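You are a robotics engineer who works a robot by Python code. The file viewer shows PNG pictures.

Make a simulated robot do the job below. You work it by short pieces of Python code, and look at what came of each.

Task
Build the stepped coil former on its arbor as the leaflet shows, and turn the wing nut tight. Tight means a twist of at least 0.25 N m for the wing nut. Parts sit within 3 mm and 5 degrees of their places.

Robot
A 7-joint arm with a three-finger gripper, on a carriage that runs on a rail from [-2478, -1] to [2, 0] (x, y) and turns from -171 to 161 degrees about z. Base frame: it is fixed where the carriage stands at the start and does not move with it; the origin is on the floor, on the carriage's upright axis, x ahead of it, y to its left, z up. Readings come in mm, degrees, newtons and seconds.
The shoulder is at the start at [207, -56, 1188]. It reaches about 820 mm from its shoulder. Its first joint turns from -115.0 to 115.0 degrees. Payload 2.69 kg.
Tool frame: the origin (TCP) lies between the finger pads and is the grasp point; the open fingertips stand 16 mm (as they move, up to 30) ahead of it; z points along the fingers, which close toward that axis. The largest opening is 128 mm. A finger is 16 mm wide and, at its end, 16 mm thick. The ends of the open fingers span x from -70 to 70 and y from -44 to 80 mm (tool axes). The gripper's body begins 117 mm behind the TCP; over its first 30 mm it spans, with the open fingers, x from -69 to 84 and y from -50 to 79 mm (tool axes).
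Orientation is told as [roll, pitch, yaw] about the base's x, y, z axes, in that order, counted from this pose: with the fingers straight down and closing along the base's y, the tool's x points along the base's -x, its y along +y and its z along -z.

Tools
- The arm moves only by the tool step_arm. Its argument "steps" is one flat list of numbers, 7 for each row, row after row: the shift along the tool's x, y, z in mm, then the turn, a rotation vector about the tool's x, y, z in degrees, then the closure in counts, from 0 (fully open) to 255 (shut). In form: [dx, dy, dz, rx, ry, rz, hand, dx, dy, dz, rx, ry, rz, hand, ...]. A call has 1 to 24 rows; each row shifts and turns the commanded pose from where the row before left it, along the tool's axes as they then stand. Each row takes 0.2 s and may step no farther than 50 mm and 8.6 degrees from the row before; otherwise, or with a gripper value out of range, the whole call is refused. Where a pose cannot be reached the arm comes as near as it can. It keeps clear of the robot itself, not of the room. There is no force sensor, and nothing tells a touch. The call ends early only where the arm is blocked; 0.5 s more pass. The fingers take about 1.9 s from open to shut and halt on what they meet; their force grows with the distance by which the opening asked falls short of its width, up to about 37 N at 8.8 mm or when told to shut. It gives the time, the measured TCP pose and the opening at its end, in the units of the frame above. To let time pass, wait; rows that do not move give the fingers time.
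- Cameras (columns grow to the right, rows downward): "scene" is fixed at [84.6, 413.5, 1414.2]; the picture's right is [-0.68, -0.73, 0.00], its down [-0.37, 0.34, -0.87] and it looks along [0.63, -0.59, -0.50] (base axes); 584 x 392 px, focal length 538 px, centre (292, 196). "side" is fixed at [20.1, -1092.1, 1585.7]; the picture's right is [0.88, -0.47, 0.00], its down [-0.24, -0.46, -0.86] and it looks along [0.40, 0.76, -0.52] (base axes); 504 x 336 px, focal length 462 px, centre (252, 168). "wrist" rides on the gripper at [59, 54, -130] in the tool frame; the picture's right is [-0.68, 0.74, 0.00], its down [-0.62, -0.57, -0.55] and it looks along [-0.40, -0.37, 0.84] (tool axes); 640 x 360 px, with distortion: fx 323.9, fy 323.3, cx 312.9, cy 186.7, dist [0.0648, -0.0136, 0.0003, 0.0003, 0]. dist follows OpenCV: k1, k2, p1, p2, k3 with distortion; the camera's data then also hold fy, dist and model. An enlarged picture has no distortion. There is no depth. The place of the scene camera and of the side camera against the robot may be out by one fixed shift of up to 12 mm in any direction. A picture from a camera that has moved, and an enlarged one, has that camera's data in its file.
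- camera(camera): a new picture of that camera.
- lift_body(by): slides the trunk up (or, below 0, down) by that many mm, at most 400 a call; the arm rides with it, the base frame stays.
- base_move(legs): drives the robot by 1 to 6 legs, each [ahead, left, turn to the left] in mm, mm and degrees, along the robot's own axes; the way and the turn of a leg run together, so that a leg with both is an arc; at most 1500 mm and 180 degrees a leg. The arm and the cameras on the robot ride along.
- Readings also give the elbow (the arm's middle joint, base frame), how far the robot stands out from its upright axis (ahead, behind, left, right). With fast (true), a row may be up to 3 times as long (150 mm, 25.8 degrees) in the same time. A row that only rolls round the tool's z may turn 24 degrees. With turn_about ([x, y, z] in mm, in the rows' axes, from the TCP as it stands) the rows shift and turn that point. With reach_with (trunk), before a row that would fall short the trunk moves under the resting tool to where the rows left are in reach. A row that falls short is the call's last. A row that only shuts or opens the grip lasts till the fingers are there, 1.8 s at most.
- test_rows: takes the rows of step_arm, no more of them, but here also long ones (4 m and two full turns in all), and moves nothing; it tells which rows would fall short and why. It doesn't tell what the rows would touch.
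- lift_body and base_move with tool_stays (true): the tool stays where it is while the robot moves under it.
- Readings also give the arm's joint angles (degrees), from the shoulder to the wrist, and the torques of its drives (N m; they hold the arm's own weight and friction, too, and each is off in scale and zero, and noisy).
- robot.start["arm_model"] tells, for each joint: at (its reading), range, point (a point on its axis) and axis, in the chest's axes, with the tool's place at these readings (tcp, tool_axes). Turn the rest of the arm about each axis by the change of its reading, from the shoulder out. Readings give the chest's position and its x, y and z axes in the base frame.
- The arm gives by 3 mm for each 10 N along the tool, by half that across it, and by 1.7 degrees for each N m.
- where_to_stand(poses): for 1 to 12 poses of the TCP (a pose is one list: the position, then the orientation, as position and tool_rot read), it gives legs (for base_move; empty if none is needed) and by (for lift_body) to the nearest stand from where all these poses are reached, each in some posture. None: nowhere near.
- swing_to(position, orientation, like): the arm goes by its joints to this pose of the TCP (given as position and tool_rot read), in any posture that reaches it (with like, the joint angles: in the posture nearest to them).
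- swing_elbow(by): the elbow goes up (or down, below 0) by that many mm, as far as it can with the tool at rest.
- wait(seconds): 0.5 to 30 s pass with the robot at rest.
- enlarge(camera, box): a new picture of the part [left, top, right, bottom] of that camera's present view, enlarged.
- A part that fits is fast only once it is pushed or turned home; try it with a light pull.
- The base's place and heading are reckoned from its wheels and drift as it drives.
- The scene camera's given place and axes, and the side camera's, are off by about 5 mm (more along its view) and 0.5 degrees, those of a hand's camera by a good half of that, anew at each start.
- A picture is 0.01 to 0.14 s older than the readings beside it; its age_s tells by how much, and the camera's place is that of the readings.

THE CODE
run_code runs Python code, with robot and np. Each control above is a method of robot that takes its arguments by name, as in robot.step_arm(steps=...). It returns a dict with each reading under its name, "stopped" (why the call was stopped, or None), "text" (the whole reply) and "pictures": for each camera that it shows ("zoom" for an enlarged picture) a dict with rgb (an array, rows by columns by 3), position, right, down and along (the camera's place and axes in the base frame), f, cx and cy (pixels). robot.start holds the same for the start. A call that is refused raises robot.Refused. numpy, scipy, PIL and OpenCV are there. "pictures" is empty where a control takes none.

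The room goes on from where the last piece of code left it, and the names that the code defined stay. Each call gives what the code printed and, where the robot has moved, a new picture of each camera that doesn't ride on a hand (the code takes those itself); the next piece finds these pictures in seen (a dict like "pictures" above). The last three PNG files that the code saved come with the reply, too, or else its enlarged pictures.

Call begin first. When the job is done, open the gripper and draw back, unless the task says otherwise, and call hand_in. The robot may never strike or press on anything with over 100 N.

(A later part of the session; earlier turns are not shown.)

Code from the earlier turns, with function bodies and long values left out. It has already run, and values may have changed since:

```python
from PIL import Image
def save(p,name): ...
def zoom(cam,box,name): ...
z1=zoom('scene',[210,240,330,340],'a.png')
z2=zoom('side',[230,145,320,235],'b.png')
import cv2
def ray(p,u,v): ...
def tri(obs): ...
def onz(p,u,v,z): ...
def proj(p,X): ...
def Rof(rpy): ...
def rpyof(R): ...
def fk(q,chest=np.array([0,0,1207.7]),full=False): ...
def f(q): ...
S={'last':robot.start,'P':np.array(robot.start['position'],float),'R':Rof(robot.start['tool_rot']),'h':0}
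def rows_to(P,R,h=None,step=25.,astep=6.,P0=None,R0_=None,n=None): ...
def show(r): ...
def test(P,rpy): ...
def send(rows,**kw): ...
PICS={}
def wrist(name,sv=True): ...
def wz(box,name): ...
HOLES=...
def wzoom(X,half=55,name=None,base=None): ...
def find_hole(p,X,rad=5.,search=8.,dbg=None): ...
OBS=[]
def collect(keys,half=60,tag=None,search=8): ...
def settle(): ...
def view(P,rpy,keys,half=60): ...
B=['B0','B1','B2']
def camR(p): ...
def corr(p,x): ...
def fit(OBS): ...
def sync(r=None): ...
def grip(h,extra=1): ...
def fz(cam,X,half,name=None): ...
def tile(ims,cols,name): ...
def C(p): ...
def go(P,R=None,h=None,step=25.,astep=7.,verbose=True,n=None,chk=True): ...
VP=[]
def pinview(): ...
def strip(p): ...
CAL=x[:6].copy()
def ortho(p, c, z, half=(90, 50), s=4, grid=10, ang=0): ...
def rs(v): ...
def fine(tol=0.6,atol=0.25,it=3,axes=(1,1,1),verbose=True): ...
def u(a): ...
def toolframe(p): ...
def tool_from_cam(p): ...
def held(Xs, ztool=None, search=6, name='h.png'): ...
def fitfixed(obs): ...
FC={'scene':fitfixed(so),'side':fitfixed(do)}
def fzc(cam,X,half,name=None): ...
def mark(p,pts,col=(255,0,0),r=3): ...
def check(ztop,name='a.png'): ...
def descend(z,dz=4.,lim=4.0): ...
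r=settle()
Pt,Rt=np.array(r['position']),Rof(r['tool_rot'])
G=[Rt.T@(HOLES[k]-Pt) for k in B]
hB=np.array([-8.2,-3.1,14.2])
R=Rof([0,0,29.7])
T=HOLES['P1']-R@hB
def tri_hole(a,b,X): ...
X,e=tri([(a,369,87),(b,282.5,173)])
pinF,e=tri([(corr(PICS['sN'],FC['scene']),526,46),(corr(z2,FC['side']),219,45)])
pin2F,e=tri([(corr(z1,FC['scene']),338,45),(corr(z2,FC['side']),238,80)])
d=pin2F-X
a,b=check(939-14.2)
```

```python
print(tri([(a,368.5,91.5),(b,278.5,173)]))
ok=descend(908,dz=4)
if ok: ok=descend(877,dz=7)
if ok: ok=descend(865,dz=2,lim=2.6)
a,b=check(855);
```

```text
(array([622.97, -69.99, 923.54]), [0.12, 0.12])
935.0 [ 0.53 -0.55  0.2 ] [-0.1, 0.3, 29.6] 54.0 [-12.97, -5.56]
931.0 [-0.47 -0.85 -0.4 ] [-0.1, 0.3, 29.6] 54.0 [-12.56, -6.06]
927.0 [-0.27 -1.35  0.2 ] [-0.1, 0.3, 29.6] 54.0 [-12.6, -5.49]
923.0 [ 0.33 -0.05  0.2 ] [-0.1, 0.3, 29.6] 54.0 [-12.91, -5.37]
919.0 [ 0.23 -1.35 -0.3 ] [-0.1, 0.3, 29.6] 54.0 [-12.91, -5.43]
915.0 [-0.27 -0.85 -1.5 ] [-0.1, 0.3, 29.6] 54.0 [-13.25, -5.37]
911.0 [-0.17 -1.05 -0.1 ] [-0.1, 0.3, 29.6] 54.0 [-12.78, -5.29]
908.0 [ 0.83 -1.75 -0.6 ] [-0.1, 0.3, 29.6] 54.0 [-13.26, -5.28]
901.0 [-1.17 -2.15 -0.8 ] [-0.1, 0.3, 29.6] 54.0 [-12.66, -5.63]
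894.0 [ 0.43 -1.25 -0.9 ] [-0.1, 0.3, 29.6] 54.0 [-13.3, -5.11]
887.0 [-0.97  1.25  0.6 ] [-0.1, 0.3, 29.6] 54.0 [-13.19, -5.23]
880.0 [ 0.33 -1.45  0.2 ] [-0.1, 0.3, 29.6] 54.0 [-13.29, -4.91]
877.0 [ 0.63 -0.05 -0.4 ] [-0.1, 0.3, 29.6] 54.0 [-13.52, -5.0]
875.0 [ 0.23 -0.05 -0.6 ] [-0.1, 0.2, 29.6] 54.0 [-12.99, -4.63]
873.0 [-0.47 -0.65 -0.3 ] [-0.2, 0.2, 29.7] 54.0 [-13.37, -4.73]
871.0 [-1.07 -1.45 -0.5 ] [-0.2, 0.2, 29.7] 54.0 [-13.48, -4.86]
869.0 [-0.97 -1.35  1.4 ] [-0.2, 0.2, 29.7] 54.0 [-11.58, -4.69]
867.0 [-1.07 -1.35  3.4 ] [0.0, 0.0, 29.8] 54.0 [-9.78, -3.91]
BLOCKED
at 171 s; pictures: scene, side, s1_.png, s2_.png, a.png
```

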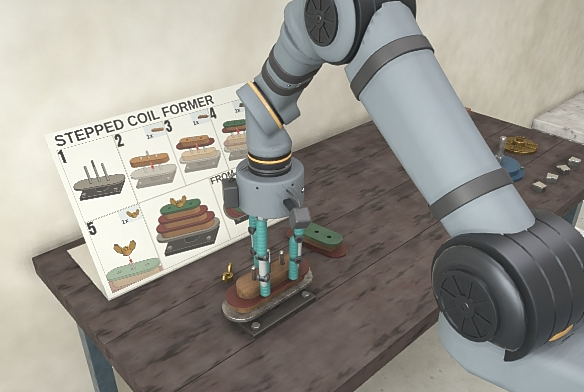

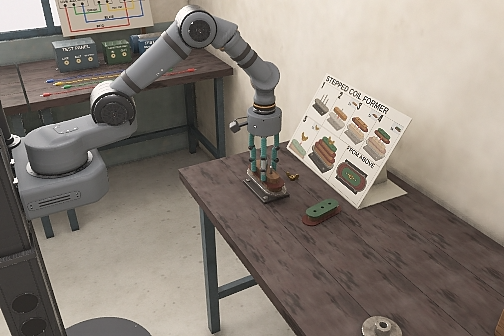

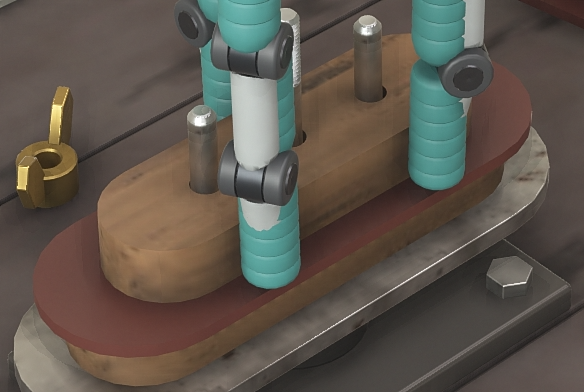

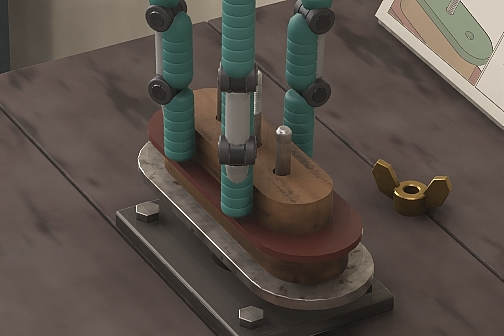

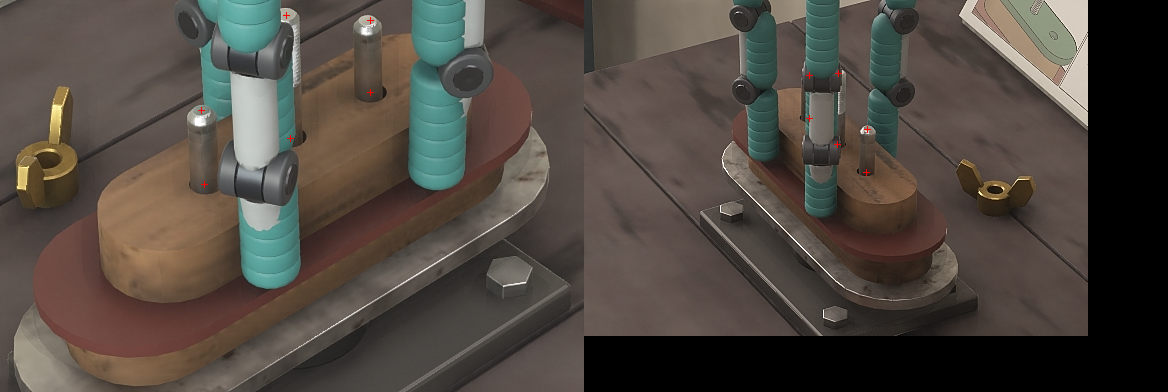

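```python
go(S['P']+[0,0,2.5],verbose=False,chk=False)
grip(85,2)
go([S['P'][0],S['P'][1],955],step=15)
Ck=['C0','C1','C2']
for k in Ck: HOLES[k]=HOLES[k]+[2,-1,-1.5]
grip(40)
view([660,-215,920],[0,0,30],Ck)
view([665,-205,880],[0,0,-50],Ck)
view([670,-205,880],[0,0,-110],Ck)
view([650,-215,880],[0,0,-10],Ck)
x,e,keys=fit(OBS)
wrist('w');
```

```text
t 174.4 pos [614.4, -40.7, 954.7] rot [-0.1, 0.0, 29.7] open 85.2 stop None
  q [-11.3, 21.5, 34.7, 88.6, -18.3, 66.5, -58.0] tq [0.08, -0.33, -12.04, -6.09, -0.14, 0.14, 0.16] chest [0.3, 0.8, 1118.0]
  err [ 0.83 -0.95 -0.3 ] 0.1
[660.5, -215.2, 919.8] [0.0, 0.2, 30.3] [0.7, -1.9, -0.2] [0.2, 0.7, 1118.0]
C0 [ 727.37 -226.83  805.5 ] 7.92 9.24
C1 [ 698.08 -232.21  805.5 ] 8.41 9.33
C2 [ 668.77 -237.6   805.5 ] 8.95 9.53
[663.6, -206.6, 881.3] [0.0, 0.0, -49.8] [0.7, -1.9, -0.2] [0.4, -0.3, 1117.1]
C0 [ 728.9  -225.22  805.5 ] 8.48 10.26
C1 [ 699.31 -230.62  805.5 ] 8.38 9.64
C2 [ 669.76 -236.    805.5 ] 8.26 9.36
[669.9, -206.2, 879.2] [-0.3, 0.0, -109.6] [0.7, -1.9, -0.2] [0.4, -0.3, 1117.1]
C0 [ 730.82 -224.28  805.5 ] 9.92 11.44
C1 [ 701.49 -229.69  805.5 ] 9.28 10.19
C2 [ 672.22 -235.06  805.5 ] 8.6 9.56
[651.3, -216.6, 880.2] [-0.1, 0.2, -9.9] [0.7, -1.9, -0.2] [-0.7, -0.5, 1113.3]
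C0 [ 728.68 -225.27  805.5 ] 7.75 9.75
C1 [ 699.28 -230.68  805.5 ] 7.95 9.46
C2 [ 669.87 -236.11  805.5 ] 8.28 9.27
cal [ 2.45  1.61 -2.99 -0.31 -0.41  0.27] rms 0.5002479478569013
A0 [ 539.93 -343.8   797.27]
A1 [ 540.5  -374.09  797.21]
A2 [ 541.04 -404.39  797.24]
B0 [ 519.27 -114.51  801.68]
B1 [ 518.87 -144.73  801.69]
B2 [ 518.45 -174.95  801.74]
C0 [ 730.29 -226.72  807.77]
C1 [ 700.64 -231.98  807.72]
C2 [ 670.97 -237.22  807.69]
N [728.04 -29.87 791.21]
P0 [623.51  -9.62 880.5 ]
P1 [623.08 -39.84 897.26]
P2 [622.99 -70.01 880.37]
at 187 s; pictures: scene, side, w.png
```

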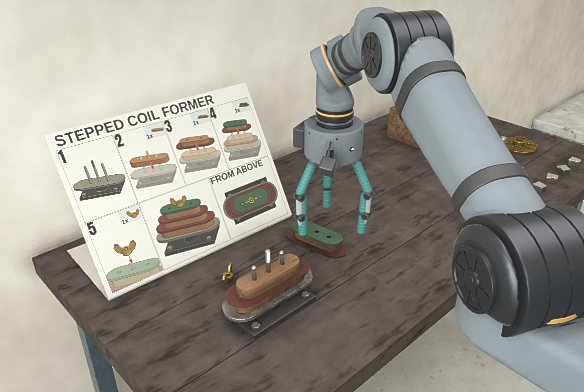

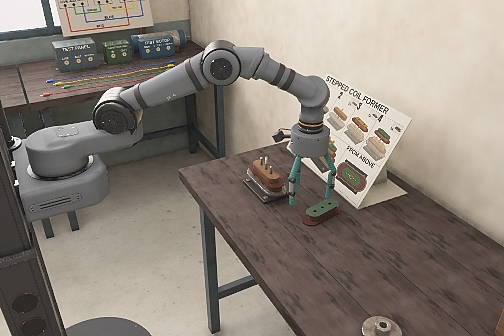

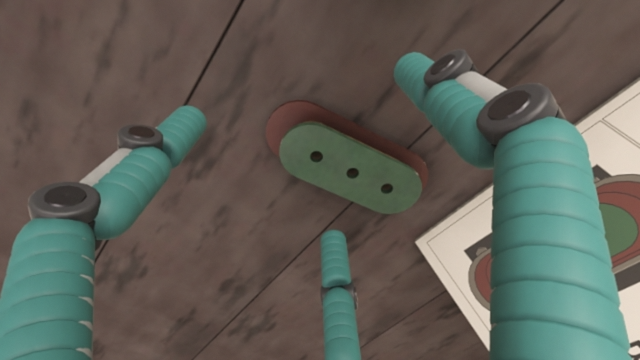

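```python
for i,k in enumerate(keys):
    if k[0] in 'CN': HOLES[k]=x[6+3*i:9+3*i].copy()
PC=HOLES['C1']+10*u(100.04);PC[2]=822.5;print(PC)
def testpath(wps):
    rows=[];P0,Ra=S['P'],S['R']
    for P,R in wps:
        R=Rof(R) if np.ndim(R)==1 else R
        rows+=rows_to(P,R,step=4000,astep=170,P0=P0,R0_=Ra);P0,Ra=np.array(P,float),R
    return robot.test_rows(steps=[float(x) for r in rows for x in r])['text']
print(testpath([([PC[0],PC[1],855],[0,0,-50.1]),(PC,[0,0,-50.1])]))
print(testpath([([PC[0]+3,PC[1]-1,855],[0,0,-50.1]),(PC+[3,-1,0],[0,0,-50.1])]))
print(testpath([([PC[0]+6,PC[1]-2,855],[0,0,-50.1]),(PC+[6,-2,0],[0,0,-50.1])]))
```

```text
[ 698.9  -222.13  822.5 ]
every row is in reach
every row is in reach
every row is in reach
at 187 s; pictures: scene, side
```

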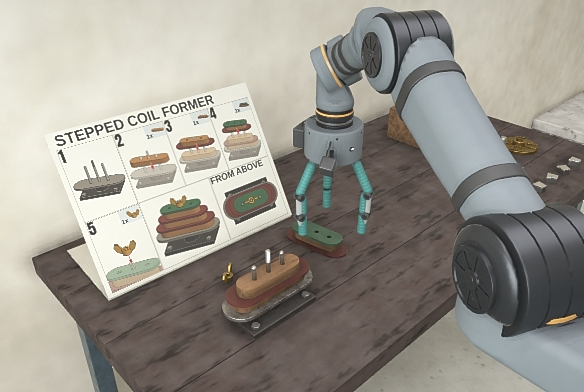

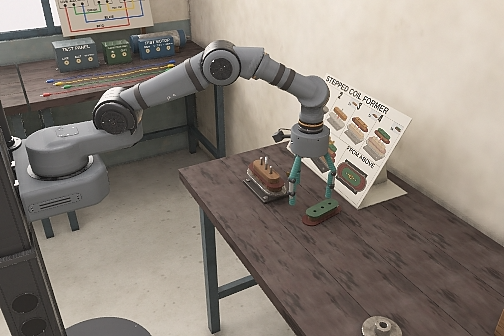

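```python
go([PC[0],PC[1],855],[0,0,-50.1],h=70,step=12);fine()
go(PC,step=8);fine()
wrist('w');a=fzc('scene',HOLES['C1'],55);b=fzc('side',HOLES['C1'],50);tile([a,b],2,'a.png')
Pt,Rt=np.array(S['last']['position']),Rof(S['last']['tool_rot'])
G=[Rt.T@(HOLES[k]-Pt) for k in Ck];print(G)
H0=held(G,ztool=15)
```

```text
t 188.3 pos [697.3, -223.3, 855.5] rot [-0.3, 0.0, -50.2] open 93.0 stop None
  q [11.1, 10.6, 75.0, 28.3, -27.6, 91.7, 1.5] tq [-0.85, 0.43, -16.94, -6.11, 0.02, 0.03, 0.06] chest [-0.6, -0.5, 1113.3]
  err [-1.6  -1.17  0.5 ] 0.32
fine [698.2, -221.0, 855.3] [0.3, -0.1, -50.0] err [-0.7   1.13  0.3 ] 3
t 193.3 pos [698.4, -222.8, 821.8] rot [0.2, -0.1, -50.1] open 93.0 stop None
  q [9.6, 12.6, 78.3, 29.2, -24.7, 85.9, 2.8] tq [-1.03, 0.16, -16.82, -6.1, 0.08, 0.02, 0.06] chest [-0.7, -0.5, 1113.3]
  err [-0.5  -0.67 -0.7 ] 0.22
fine [697.3, -224.0, 822.4] [-0.2, -0.1, -50.1] err [-1.6  -1.87 -0.1 ] 3
[array([-23.23,  23.62,  14.59]), array([-8.24, -2.5 , 14.7 ]), array([  6.78, -28.63,  14.79])]
[[-23.49  22.11  15.  ]
 [ -8.43  -4.07  15.  ]
 [  6.63 -30.24  15.  ]] pitch 30.196637519114223 30.19783819238654
at 197 s; pictures: scene, side, w.png, a.png, h.png
```

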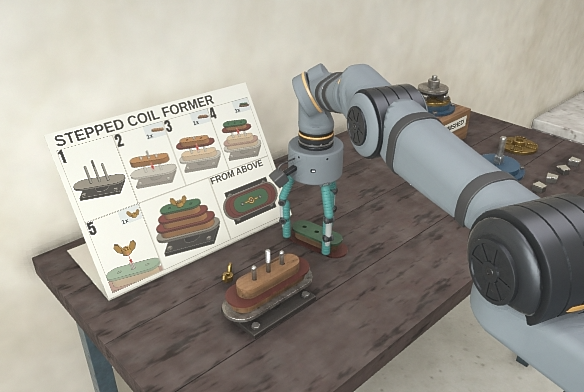

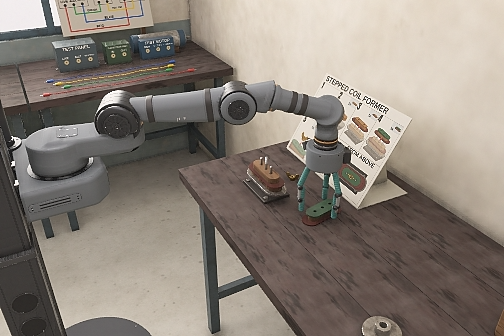

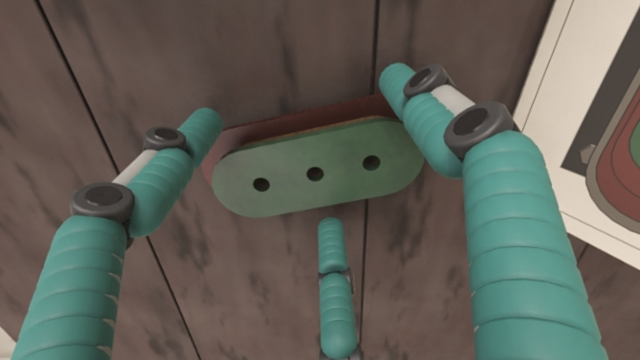

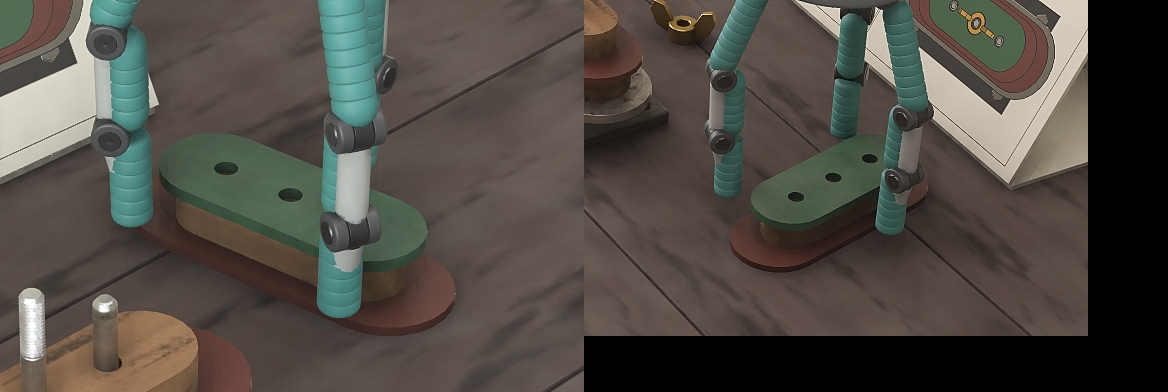

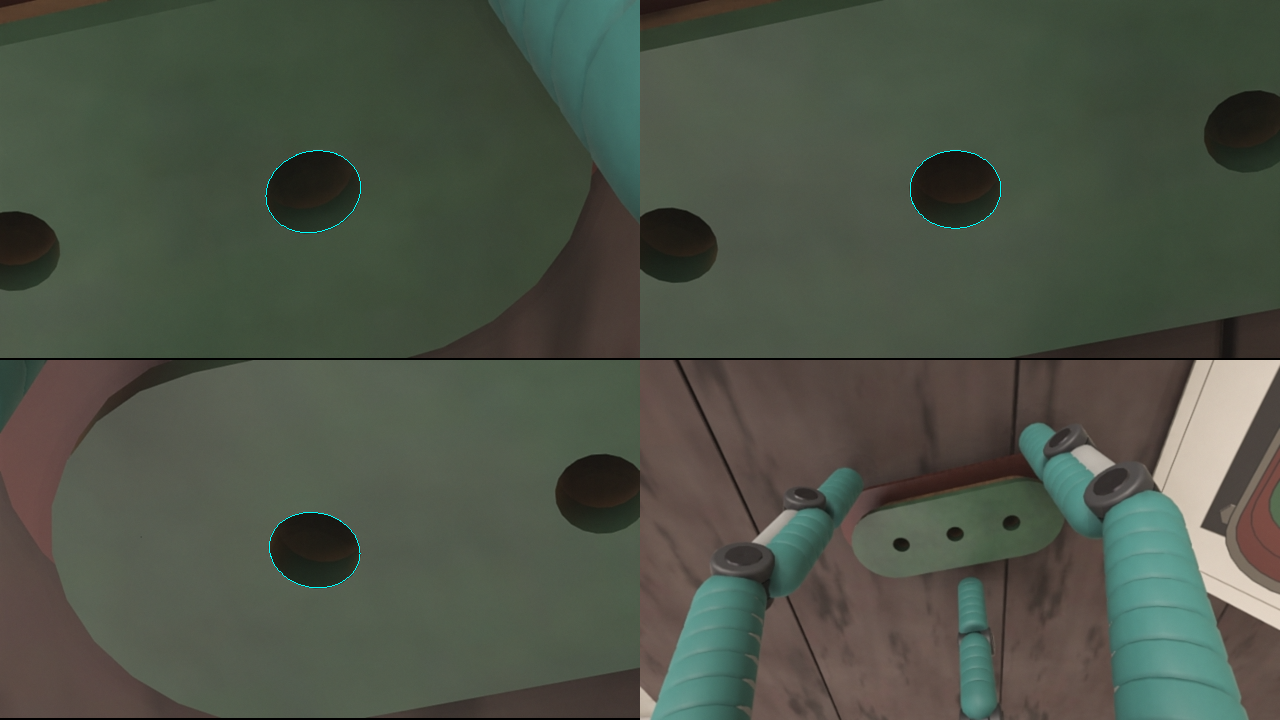

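```python
send([[0,0,0,0,0,0,h] for h in (90,105,115,122,130,140,160)]);r=grip(255,2);show(r)
settle();H0=held(G,ztool=15)
go(S['P']+[0,0,25],step=6)
go([670,-212,880],step=12,verbose=False)
go([630,-190,975],[0,0,29.6],verbose=True)
settle();H1=held(G,ztool=15)
```

```text
t 200.1 pos [697.3, -223.9, 822.5] rot [-0.2, -0.1, -50.1] open 62.1 stop None
  q [10.0, 11.9, 78.3, 28.8, -25.5, 86.6, 3.0] tq [-0.81, 0.41, -16.75, -6.07, 0.1, -0.1, 0.1] chest [-0.7, -0.5, 1113.3]
[[   nan    nan    nan]
 [ -8.39  -4.57  15.  ]
 [  6.7  -30.7   15.  ]] pitch nan 30.17075611102826
t 202.0 pos [698.9, -222.4, 849.0] rot [-0.2, -0.1, -50.1] open 62.1 stop None
  q [10.3, 11.4, 74.9, 29.9, -26.6, 89.5, 2.1] tq [-0.1, -0.35, -16.82, -6.86, -0.16, 0.09, 0.16] chest [-0.6, -0.4, 1113.3]
  err [ 0.   -0.27  1.5 ] 0.22
t 206.0 pos [629.7, -189.6, 977.7] rot [0.2, 0.3, 29.8] open 62.1 stop None
  q [6.2, 16.4, 42.4, 67.9, -24.0, 83.1, -76.3] tq [-0.44, -0.56, -13.94, -6.27, -0.1, 0.06, 0.09] chest [-0.1, 0.1, 1116.3]
  err [-0.3  0.4  2.7] 0.41
[[-23.06  20.54  15.  ]
 [ -8.37  -4.56  15.  ]
 [  6.74 -30.67  15.  ]] pitch 29.078791751409966 30.167980228016024
at 206 s; pictures: scene, side, h.png
```

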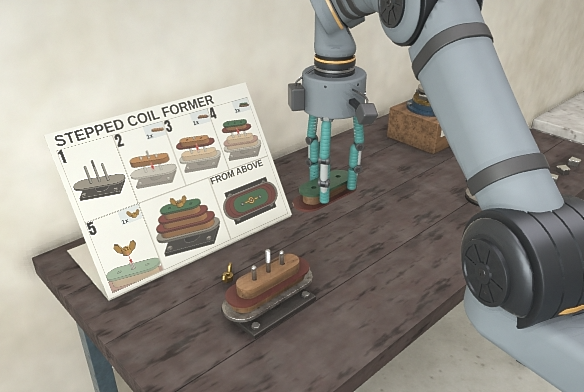

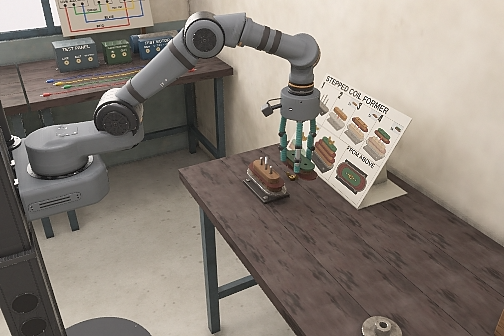

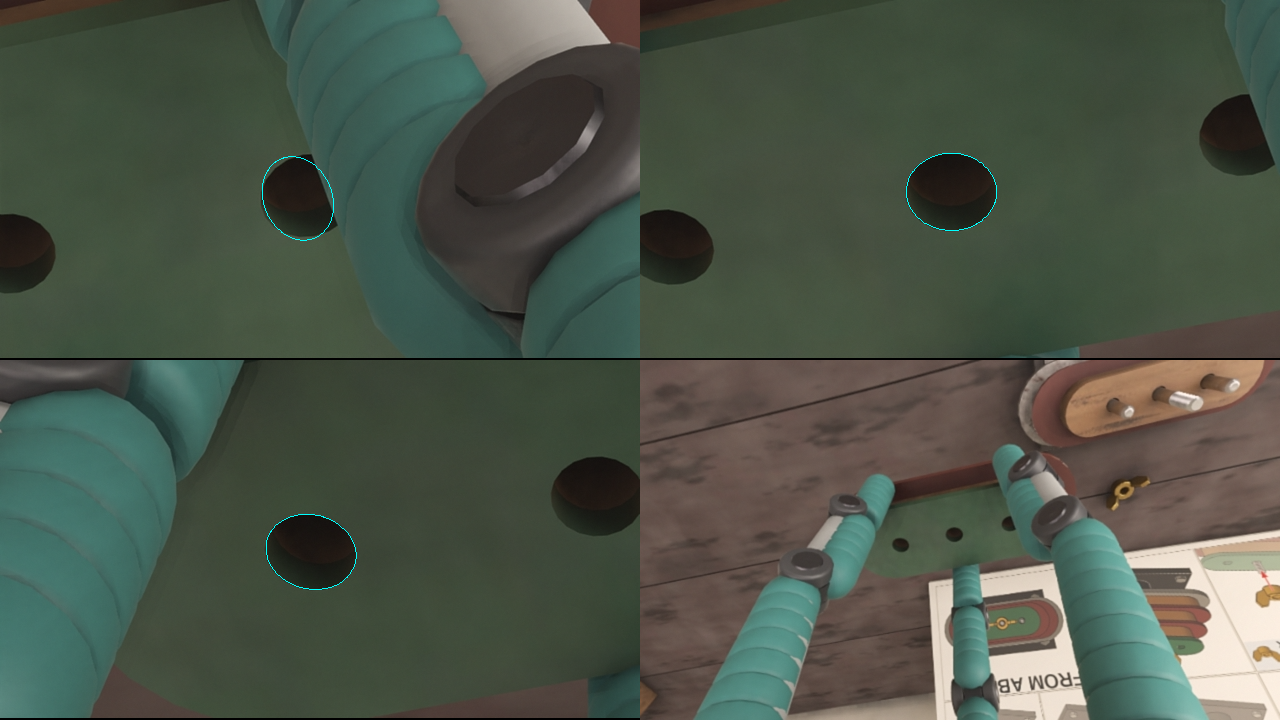

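```python
hC=np.array([-8.45,-4.65,15.2])
R=Rof([0,0,29.6]);T=HOLES['P1']-R@hC+[0,0.4,0];T[2]=978
go(T,R,verbose=False)
T[2]=945.5;go(T,step=10,verbose=False);fine()
a,b=check(945.5-15.2)
```

```text
fine [611.1, -38.4, 946.4] [0.1, 0.2, 29.7] err [-2.32  1.18  0.9 ] 3
at 213 s; pictures: scene, side, s1_.png, s2_.png, a.png
```

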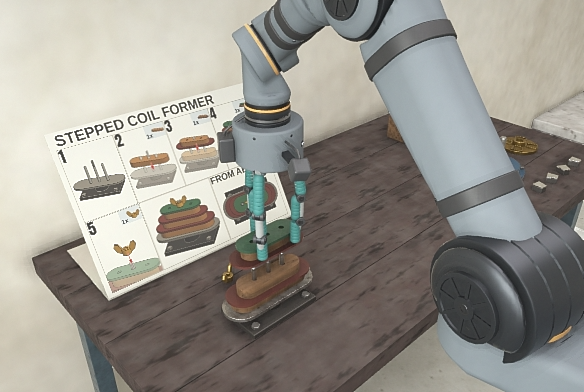

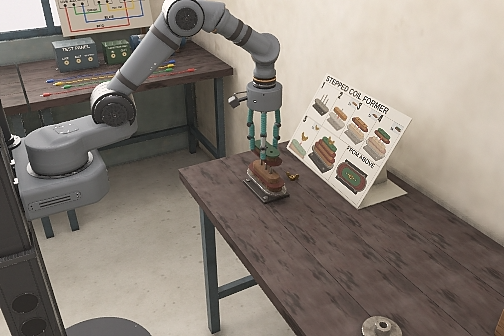

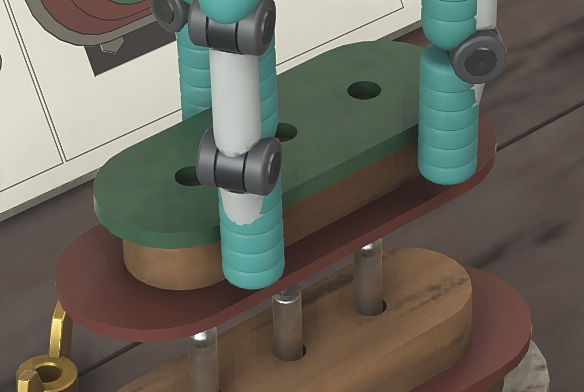

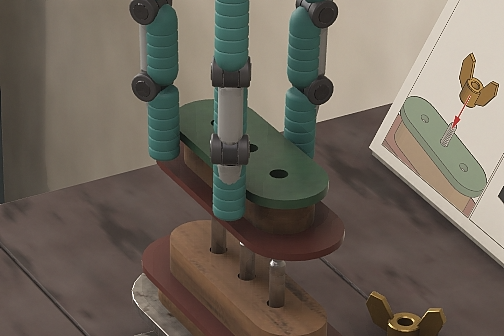

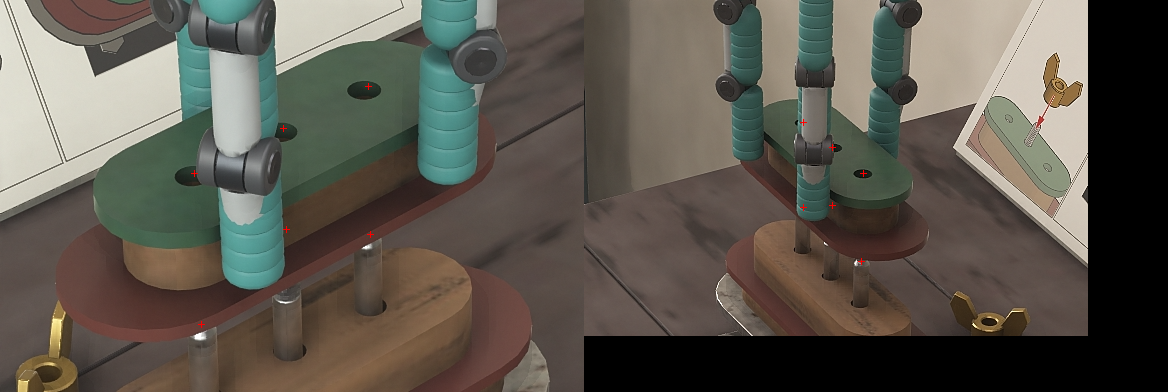

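```python
X,e=tri([(a,364,90.5),(b,278.3,174)]);print(X,e)
d=np.array([623.2,-69.8,0])-X;d[2]=0;print(d)
if np.linalg.norm(d)<2.5:
    go(S['P']+d*0.8,verbose=False,chk=False)
    ok=descend(914,dz=4,lim=4.5)
    if ok: ok=descend(904,dz=5,lim=4.5)
    if ok: ok=descend(892,dz=2,lim=3)
a,b=check(882);
```

```text
[623.4  -68.93 929.12] [0.09, 0.09]
[-0.2  -0.87  0.  ]
941.5 [-1.36  1.58 -0.2 ] [0.1, 0.2, 29.6] 62.1 [-13.01, -5.65]
937.5 [-0.26  0.38  1.9 ] [0.1, 0.2, 29.7] 62.1 [-12.89, -5.59]
933.5 [-1.46 -0.42  0.7 ] [0.1, 0.3, 29.7] 62.1 [-13.06, -5.49]
929.5 [-1.56  0.88  0.  ] [0.1, 0.3, 29.7] 62.1 [-13.08, -5.42]
925.5 [-1.46  0.38  0.3 ] [0.1, 0.2, 29.6] 62.1 [-12.33, -5.34]
921.5 [-2.16  1.38 -0.4 ] [0.1, 0.2, 29.7] 62.1 [-13.07, -5.4]
917.5 [-1.06  1.78  0.6 ] [0.1, 0.2, 29.7] 62.1 [-12.56, -5.72]
914.0 [-1.66  1.18  1.6 ] [0.1, 0.2, 29.6] 62.1 [-12.62, -5.37]
909.0 [-0.66  1.28  1.  ] [0.1, 0.1, 29.7] 62.1 [-12.25, -5.17]
904.0 [-0.46  0.78  0.1 ] [0.1, 0.2, 29.7] 62.1 [-13.24, -5.26]
902.0 [-0.86  1.88  0.8 ] [0.1, 0.2, 29.7] 62.1 [-12.85, -5.31]
900.0 [-0.56  2.28 -1.2 ] [0.1, 0.2, 29.7] 62.1 [-13.24, -5.22]
898.0 [-1.76  1.38  1.3 ] [0.1, 0.2, 29.7] 62.1 [-12.45, -5.36]
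896.0 [-1.96  1.48  3.1 ] [-0.1, 0.0, 29.7] 62.1 [-11.17, -4.43]
BLOCKED
at 222 s; pictures: scene, side, s1_.png, s2_.png, a.png
```

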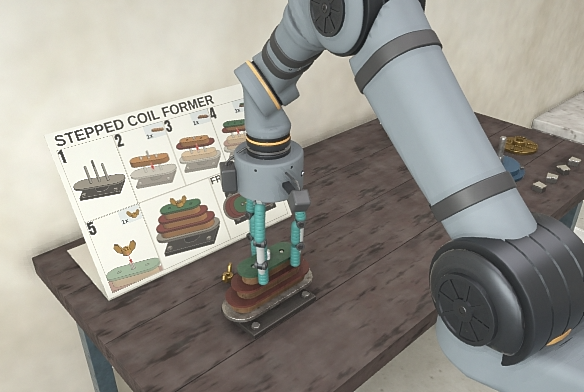

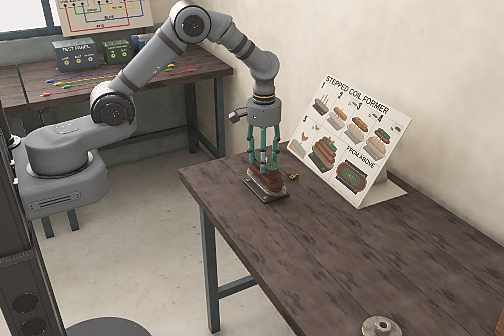

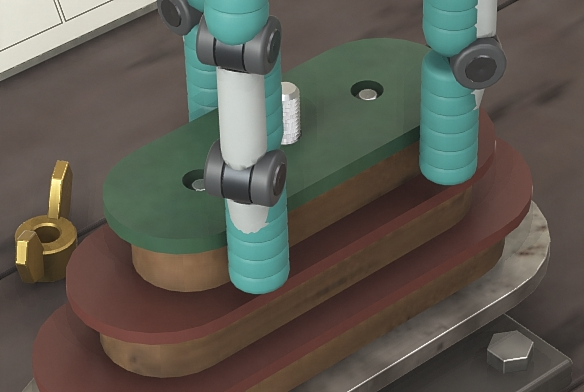

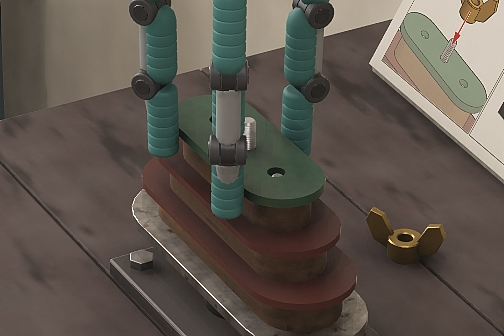

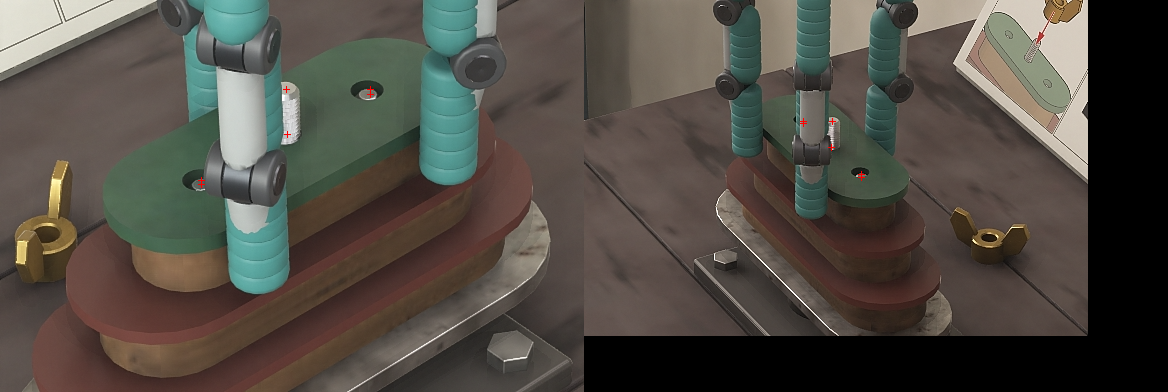

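```python
go(S['P']+[0,0,2.5],verbose=False,chk=False)
grip(70,2)
go([S['P'][0],S['P'][1],955],step=15,verbose=False)
grip(30)
# wing top corners from earlier views
n0,n1,n3,n4=[C(VP[i][1]) for i in (0,1,3,4)]
sN=corr(PICS['sN'],FC['scene'])
NV=[]
for P,yaw in [([690,-30,940],-50),([690,-40,940],-110),([690,-40,940],10),([690,-40,940],70)]:
    go(P,[0,0,yaw],verbose=False);settle();b=wrist('tmp',False);NV.append(C(wzoom(HOLES['N']+[0,0,3],half=53,base=C(b))))
tile(NV,2,'a.png');fzc('side',HOLES['N'],42,'dN');
```

```text
at 240 s; pictures: scene, side, a.png, dN.png
```

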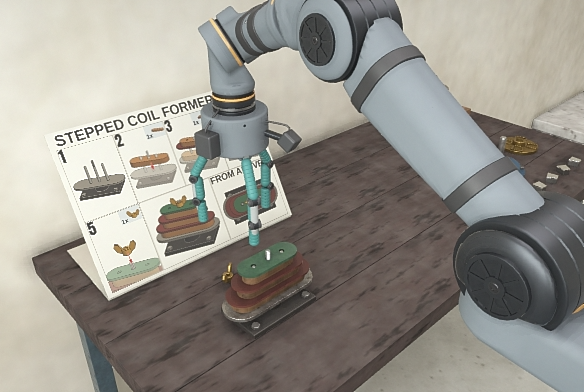

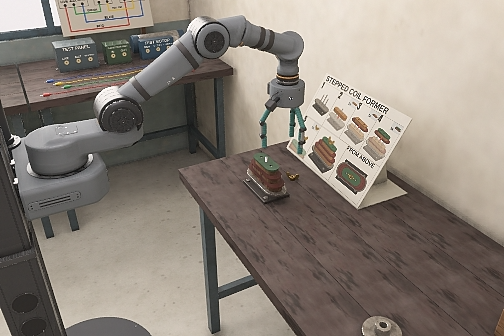

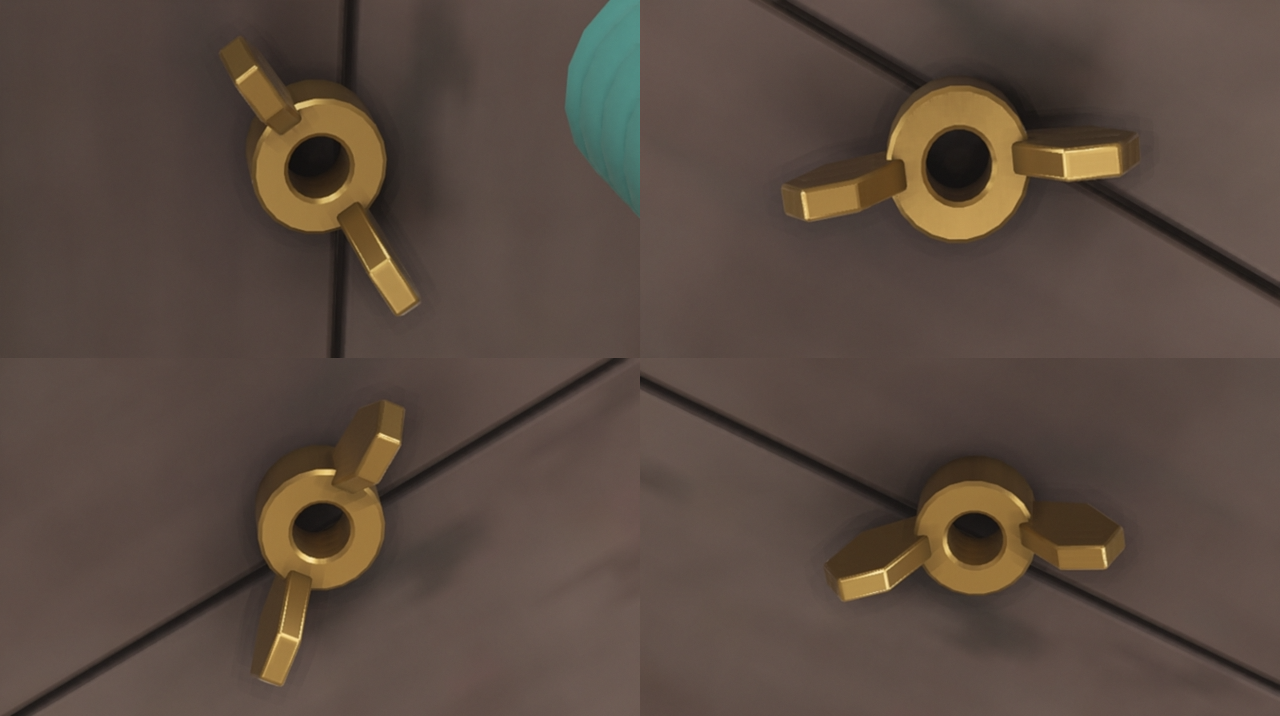

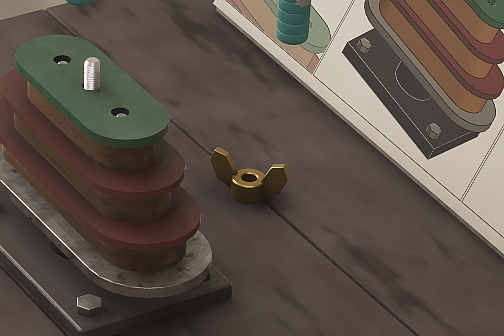

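```python
Nc,e=tri([(NV[0],319,166),(NV[1],318,163),(NV[2],321,531-358),(NV[3],335,538-358)]);print('hub top',Nc,e)
W=[[(241,57),(393,287)],[(190,200),(453,162)],[(393,65),(281,301)],[(224,226),(445,199)]]
for p,w in zip(NV,W): print([onz(p,*q,803)-Nc for q in w])
g=[[],[]]
for p,w in zip(NV,W):
    for q in w: g[int((onz(p,*q,803)-Nc)[1]>0)].append((p,*q))
Wa,Wb=tri(g[0]),tri(g[1]);print(Wa,Wb);d=Wb[0]-Wa[0];wang=np.degrees(np.arctan2(d[1],d[0]));print('wing angle',wang,np.linalg.norm(d),(Wa[0]+Wb[0])/2)
def ortho2(p,c,ex,ey,half=(28,16),s=14,grid=5):
    W=int(2*half[0]*s);H=int(2*half[1]*s)
    src=np.float32([proj(p,c+ex*i*half[0]+ey*j*half[1]) for i,j in((-1,-1),(1,-1),(1,1),(-1,1))])
    M=cv2.getPerspectiveTransform(src,np.float32([[0,0],[W,0],[W,H],[0,H]]))
    im=cv2.warpPerspective(np.asarray(p['rgb']).astype('uint8'),M,(W,H),flags=cv2.INTER_CUBIC);o=im.copy()
    for i in range(-20,21):
        cv2.line(o,(int(W/2+i*grid*s),0),(int(W/2+i*grid*s),H),(0,255,255) if i else (255,0,0),1);cv2.line(o,(0,int(H/2+i*grid*s)),(W,int(H/2+i*grid*s)),(0,255,255) if i else (255,0,0),1)
    return cv2.addWeighted(o,0.35,im,0.65,0)
nrm=u(wang-90)
tile([ortho2(PICS['dN'],Nc+nrm*1.8,u(wang),np.array([0,0,-1.])),ortho2(NV[3],Nc+nrm*1.8,u(wang),np.array([0,0,-1.])),ortho2(NV[1],Nc,u(wang),nrm),ortho2(NV[0],np.r_[Nc[:2],Wa[0][2]],u(wang),nrm)],2,'a.png')
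```

```text
hub top [728.14 -29.05 790.42] [0.71, 1.06, 1.25, 1.2]
[array([-12.92,  18.37,  12.58]), array([  8.73, -13.63,  12.58])]
[array([-8.68, 13.54, 12.58]), array([ 10.42, -13.83,  12.58])]
[array([-13.23,  16.8 ,  12.58]), array([  9.23, -14.59,  12.58])]
[array([  9.51, -12.4 ,  12.58]), array([-9.8 , 15.32, 12.58])]
(array([737.55, -42.64, 803.2 ]), [0.71, 1.04, 0.99, 1.16]) (array([717.73, -13.3 , 798.02]), [2.53, 2.62, 1.25, 2.36])
wing angle 124.04107798880166 35.78780509791586 [727.64 -27.97 800.61]
at 240 s; pictures: a.png
```

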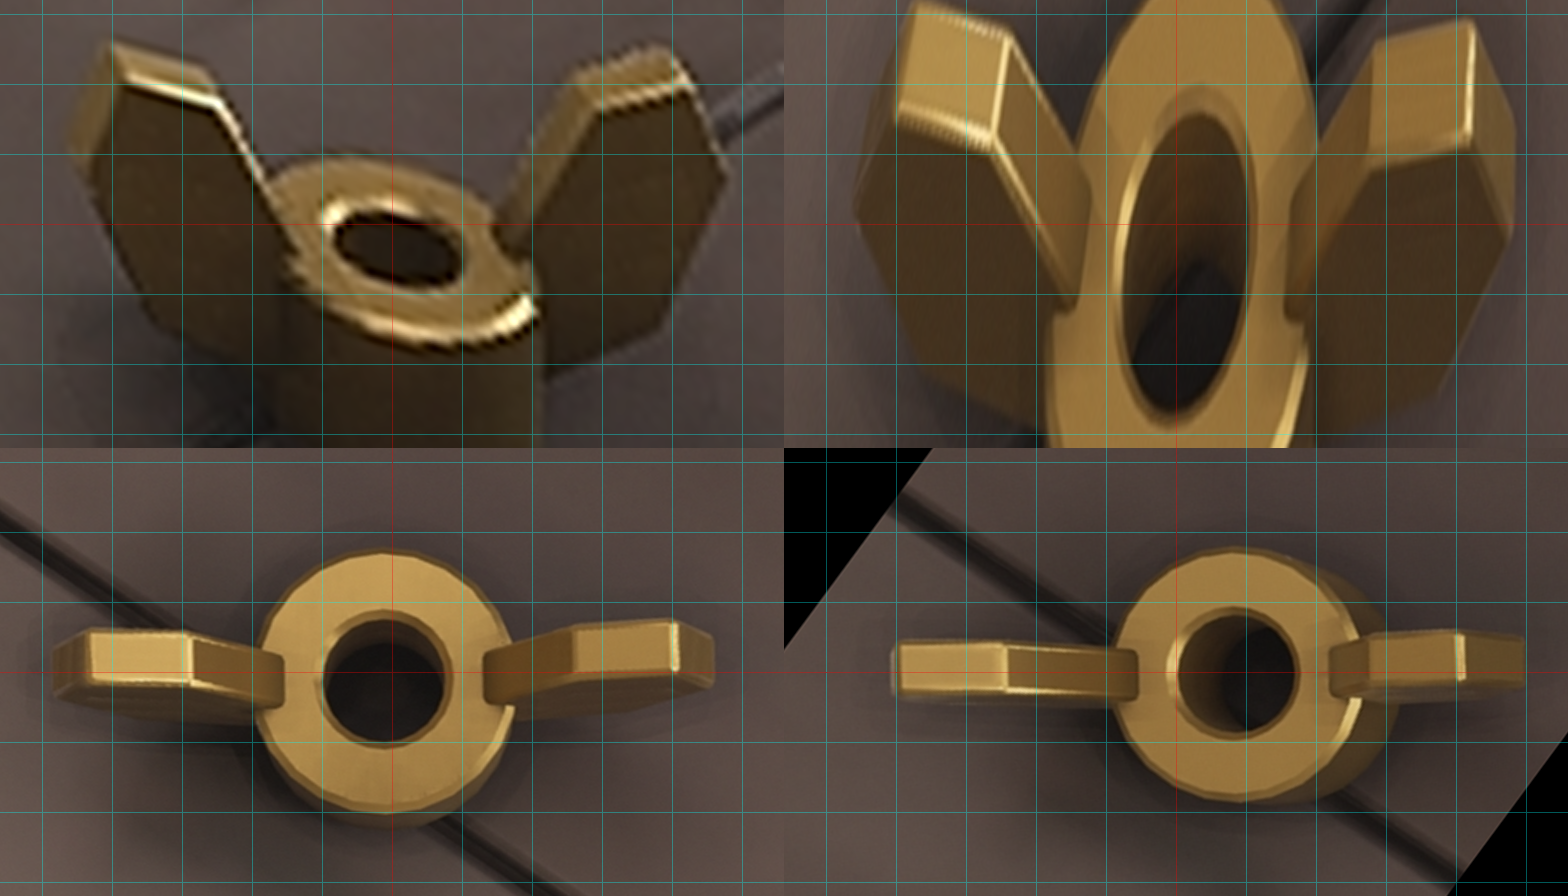

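```python
HOLES['N']=np.array([728.1,-29.5,790.7])
PN=HOLES['N']-0.9*u(34);PN[2]=850
grip(178)
print(testpath([([PN[0],PN[1],880],[0,0,64]),([PN[0],PN[1],809],[0,0,64])]))
go([712,-32,925],[0,0,64],step=12,verbose=False)
go([PN[0],PN[1],880],step=12,verbose=False)
go([PN[0],PN[1],838],step=10);fine(tol=1.0,it=2)
b=wrist('w');p=C(wzoom(HOLES['N'],half=70,base=C(b)));PICS['n1']=p
Image.fromarray(mark(p,[HOLES['N']])).save('a.png')
a=fzc('scene',HOLES['N']+[0,0,10],49);b=fzc('side',HOLES['N']+[0,0,10],42);tile([a,b],2,'b.png')
```

```text
every row is in reach
t 244.9 pos [724.8, -28.8, 840.6] rot [0.0, -0.1, 64.4] open 38.4 stop None
  q [2.1, 0.5, 69.7, 44.9, -21.6, 77.1, -88.8] tq [-0.45, 0.11, -15.8, -5.79, 0.01, 0.04, 0.17] chest [0.5, 0.2, 1118.8]
  err [-2.55  1.2   2.6 ] 0.41
fine [726.0, -30.2, 836.5] [0.2, 0.3, 63.8] err [-1.35 -0.2  -1.5 ] 2
at 247 s; pictures: scene, side, w.png, a.png, b.png
```

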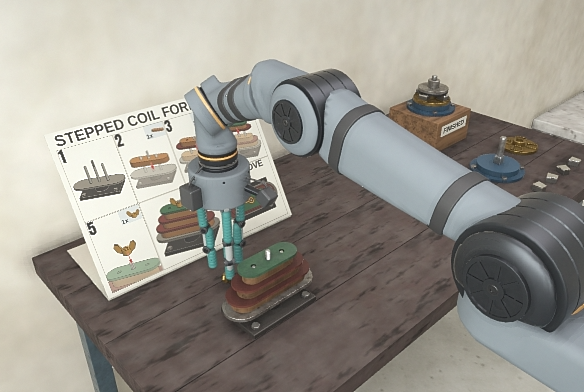

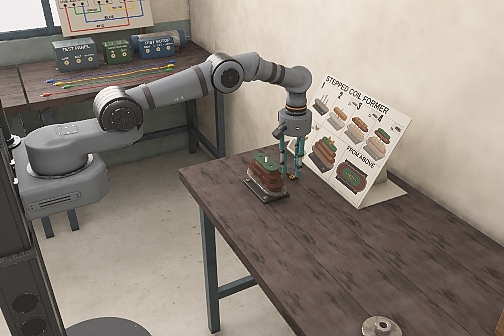

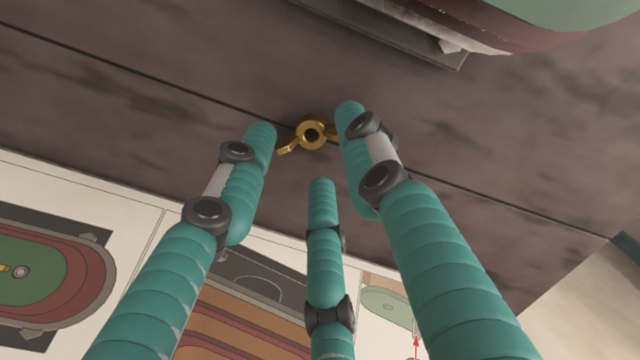

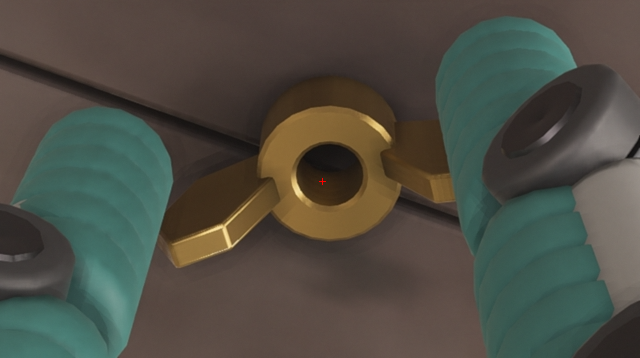

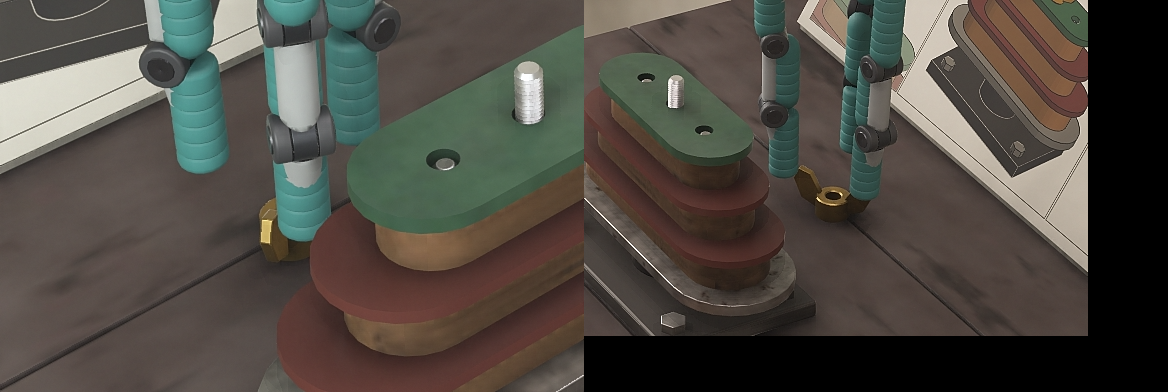

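```python
def in_tool(p,uv,zw=None,zt=None):
    # p: corrected picture
    raw=p.get('raw');Pt,Rt=tool_from_cam(raw)
    o,d=ray(p,*uv)
    if zw is not None: return Rt.T@(o+d*(zw-o[2])/d[2]-Pt)
    o=Rt.T@(o-Pt);d=Rt.T@d;return o+d*(zt-o[2])/d[2]
def C(p):
    q=corr(p,CAL);q['raw']=strip(p);return q
p=C(wzoom(HOLES['N'],half=70,base=C(wrist('tmp',False))))
t=in_tool(p,(329,175),zw=790.7);print(t)
d=S['R']@np.array([t[0]+0.78,t[1]+0.45,0]);d[2]=0;print(d)
go(S['P']+d*0.9,verbose=False,chk=False)
descend(816,dz=6,lim=3.5);settle()
b=wrist('w');p=C(wzoom(HOLES['N'],half=70,base=C(b)))
Image.fromarray(mark(p,[HOLES['N']])).save('a.png')
a=fzc('scene',HOLES['N']+[0,0,10],49);b=fzc('side',HOLES['N']+[0,0,10],42);tile([a,b],2,'b.png')
```

```text
[-0.56  0.08 45.59]
[-0.57  0.03  0.  ]
832.0 [-0.74 -0.32 -0.8 ] [0.2, 0.3, 63.8] 38.4 [-16.18, -6.4]
826.0 [ 1.76 -0.22 -0.3 ] [0.2, 0.3, 63.8] 38.4 [-16.36, -5.85]
820.0 [ 0.36 -0.12 -2.  ] [0.1, 0.3, 63.8] 38.4 [-16.67, -6.01]
816.0 [ 0.16 -0.52 -2.3 ] [0.1, 0.4, 63.9] 38.4 [-16.62, -5.79]
at 251 s; pictures: scene, side, w.png, a.png, b.png
```

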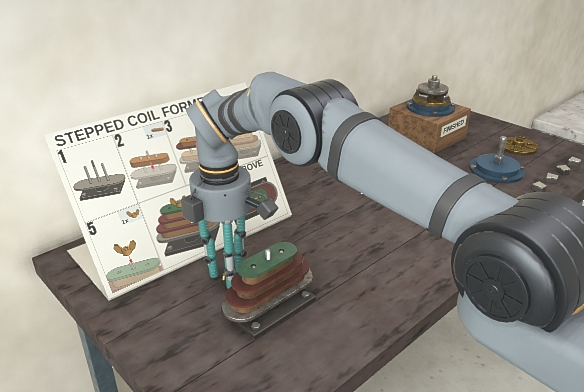

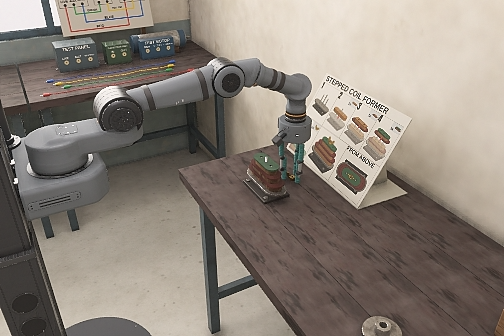

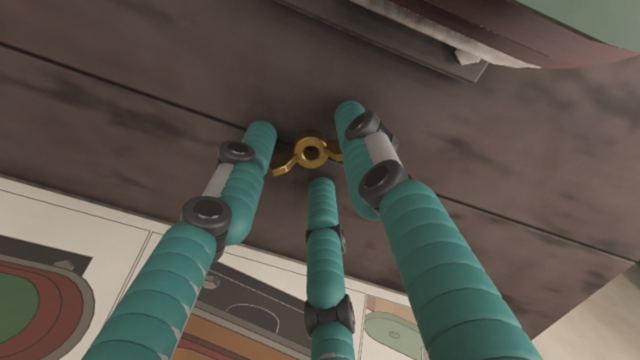

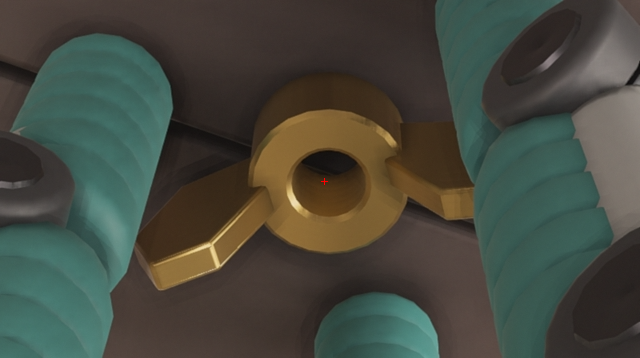

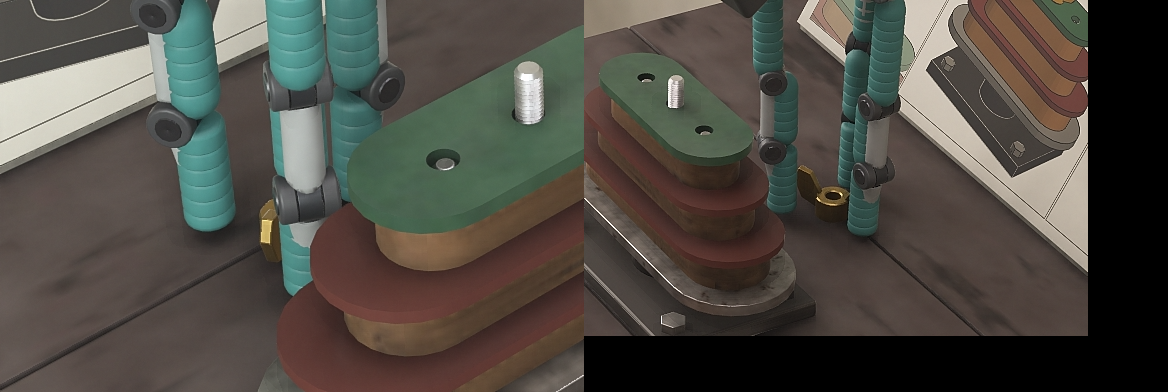

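```python
t=in_tool(p,(329,182),zw=790.7);print(t)
d=S['R']@np.array([t[0]+0.78,t[1]+0.45,0]);d[2]=0;print(d)
grip(196)
go(S['P']+d*0.7,verbose=False,chk=False)
descend(811,dz=1.7,lim=2);settle()
b=wrist('w');p=C(wzoom(HOLES['N'],half=70,base=C(b)))
a=fzc('scene',HOLES['N']+[0,0,10],49);b=fzc('side',HOLES['N']+[0,0,10],42);tile([a,b,mark(p,[HOLES['N']])],2,'b.png')
```

```text
[-0.94 -0.04 23.71]
[-0.29  0.32  0.  ]
814.3 [ 0.67  0.75 -2.1 ] [0.0, 0.3, 63.8] 29.8 [-16.54, -5.82]
812.6 [ 0.07 -0.45 -2.2 ] [0.1, 0.4, 63.9] 29.8 [-16.39, -6.16]
811.0 [ 0.17 -0.45 -1.  ] [0.0, 0.4, 63.9] 29.2 [-16.27, -5.91]
at 254 s; pictures: scene, side, w.png, b.png
```

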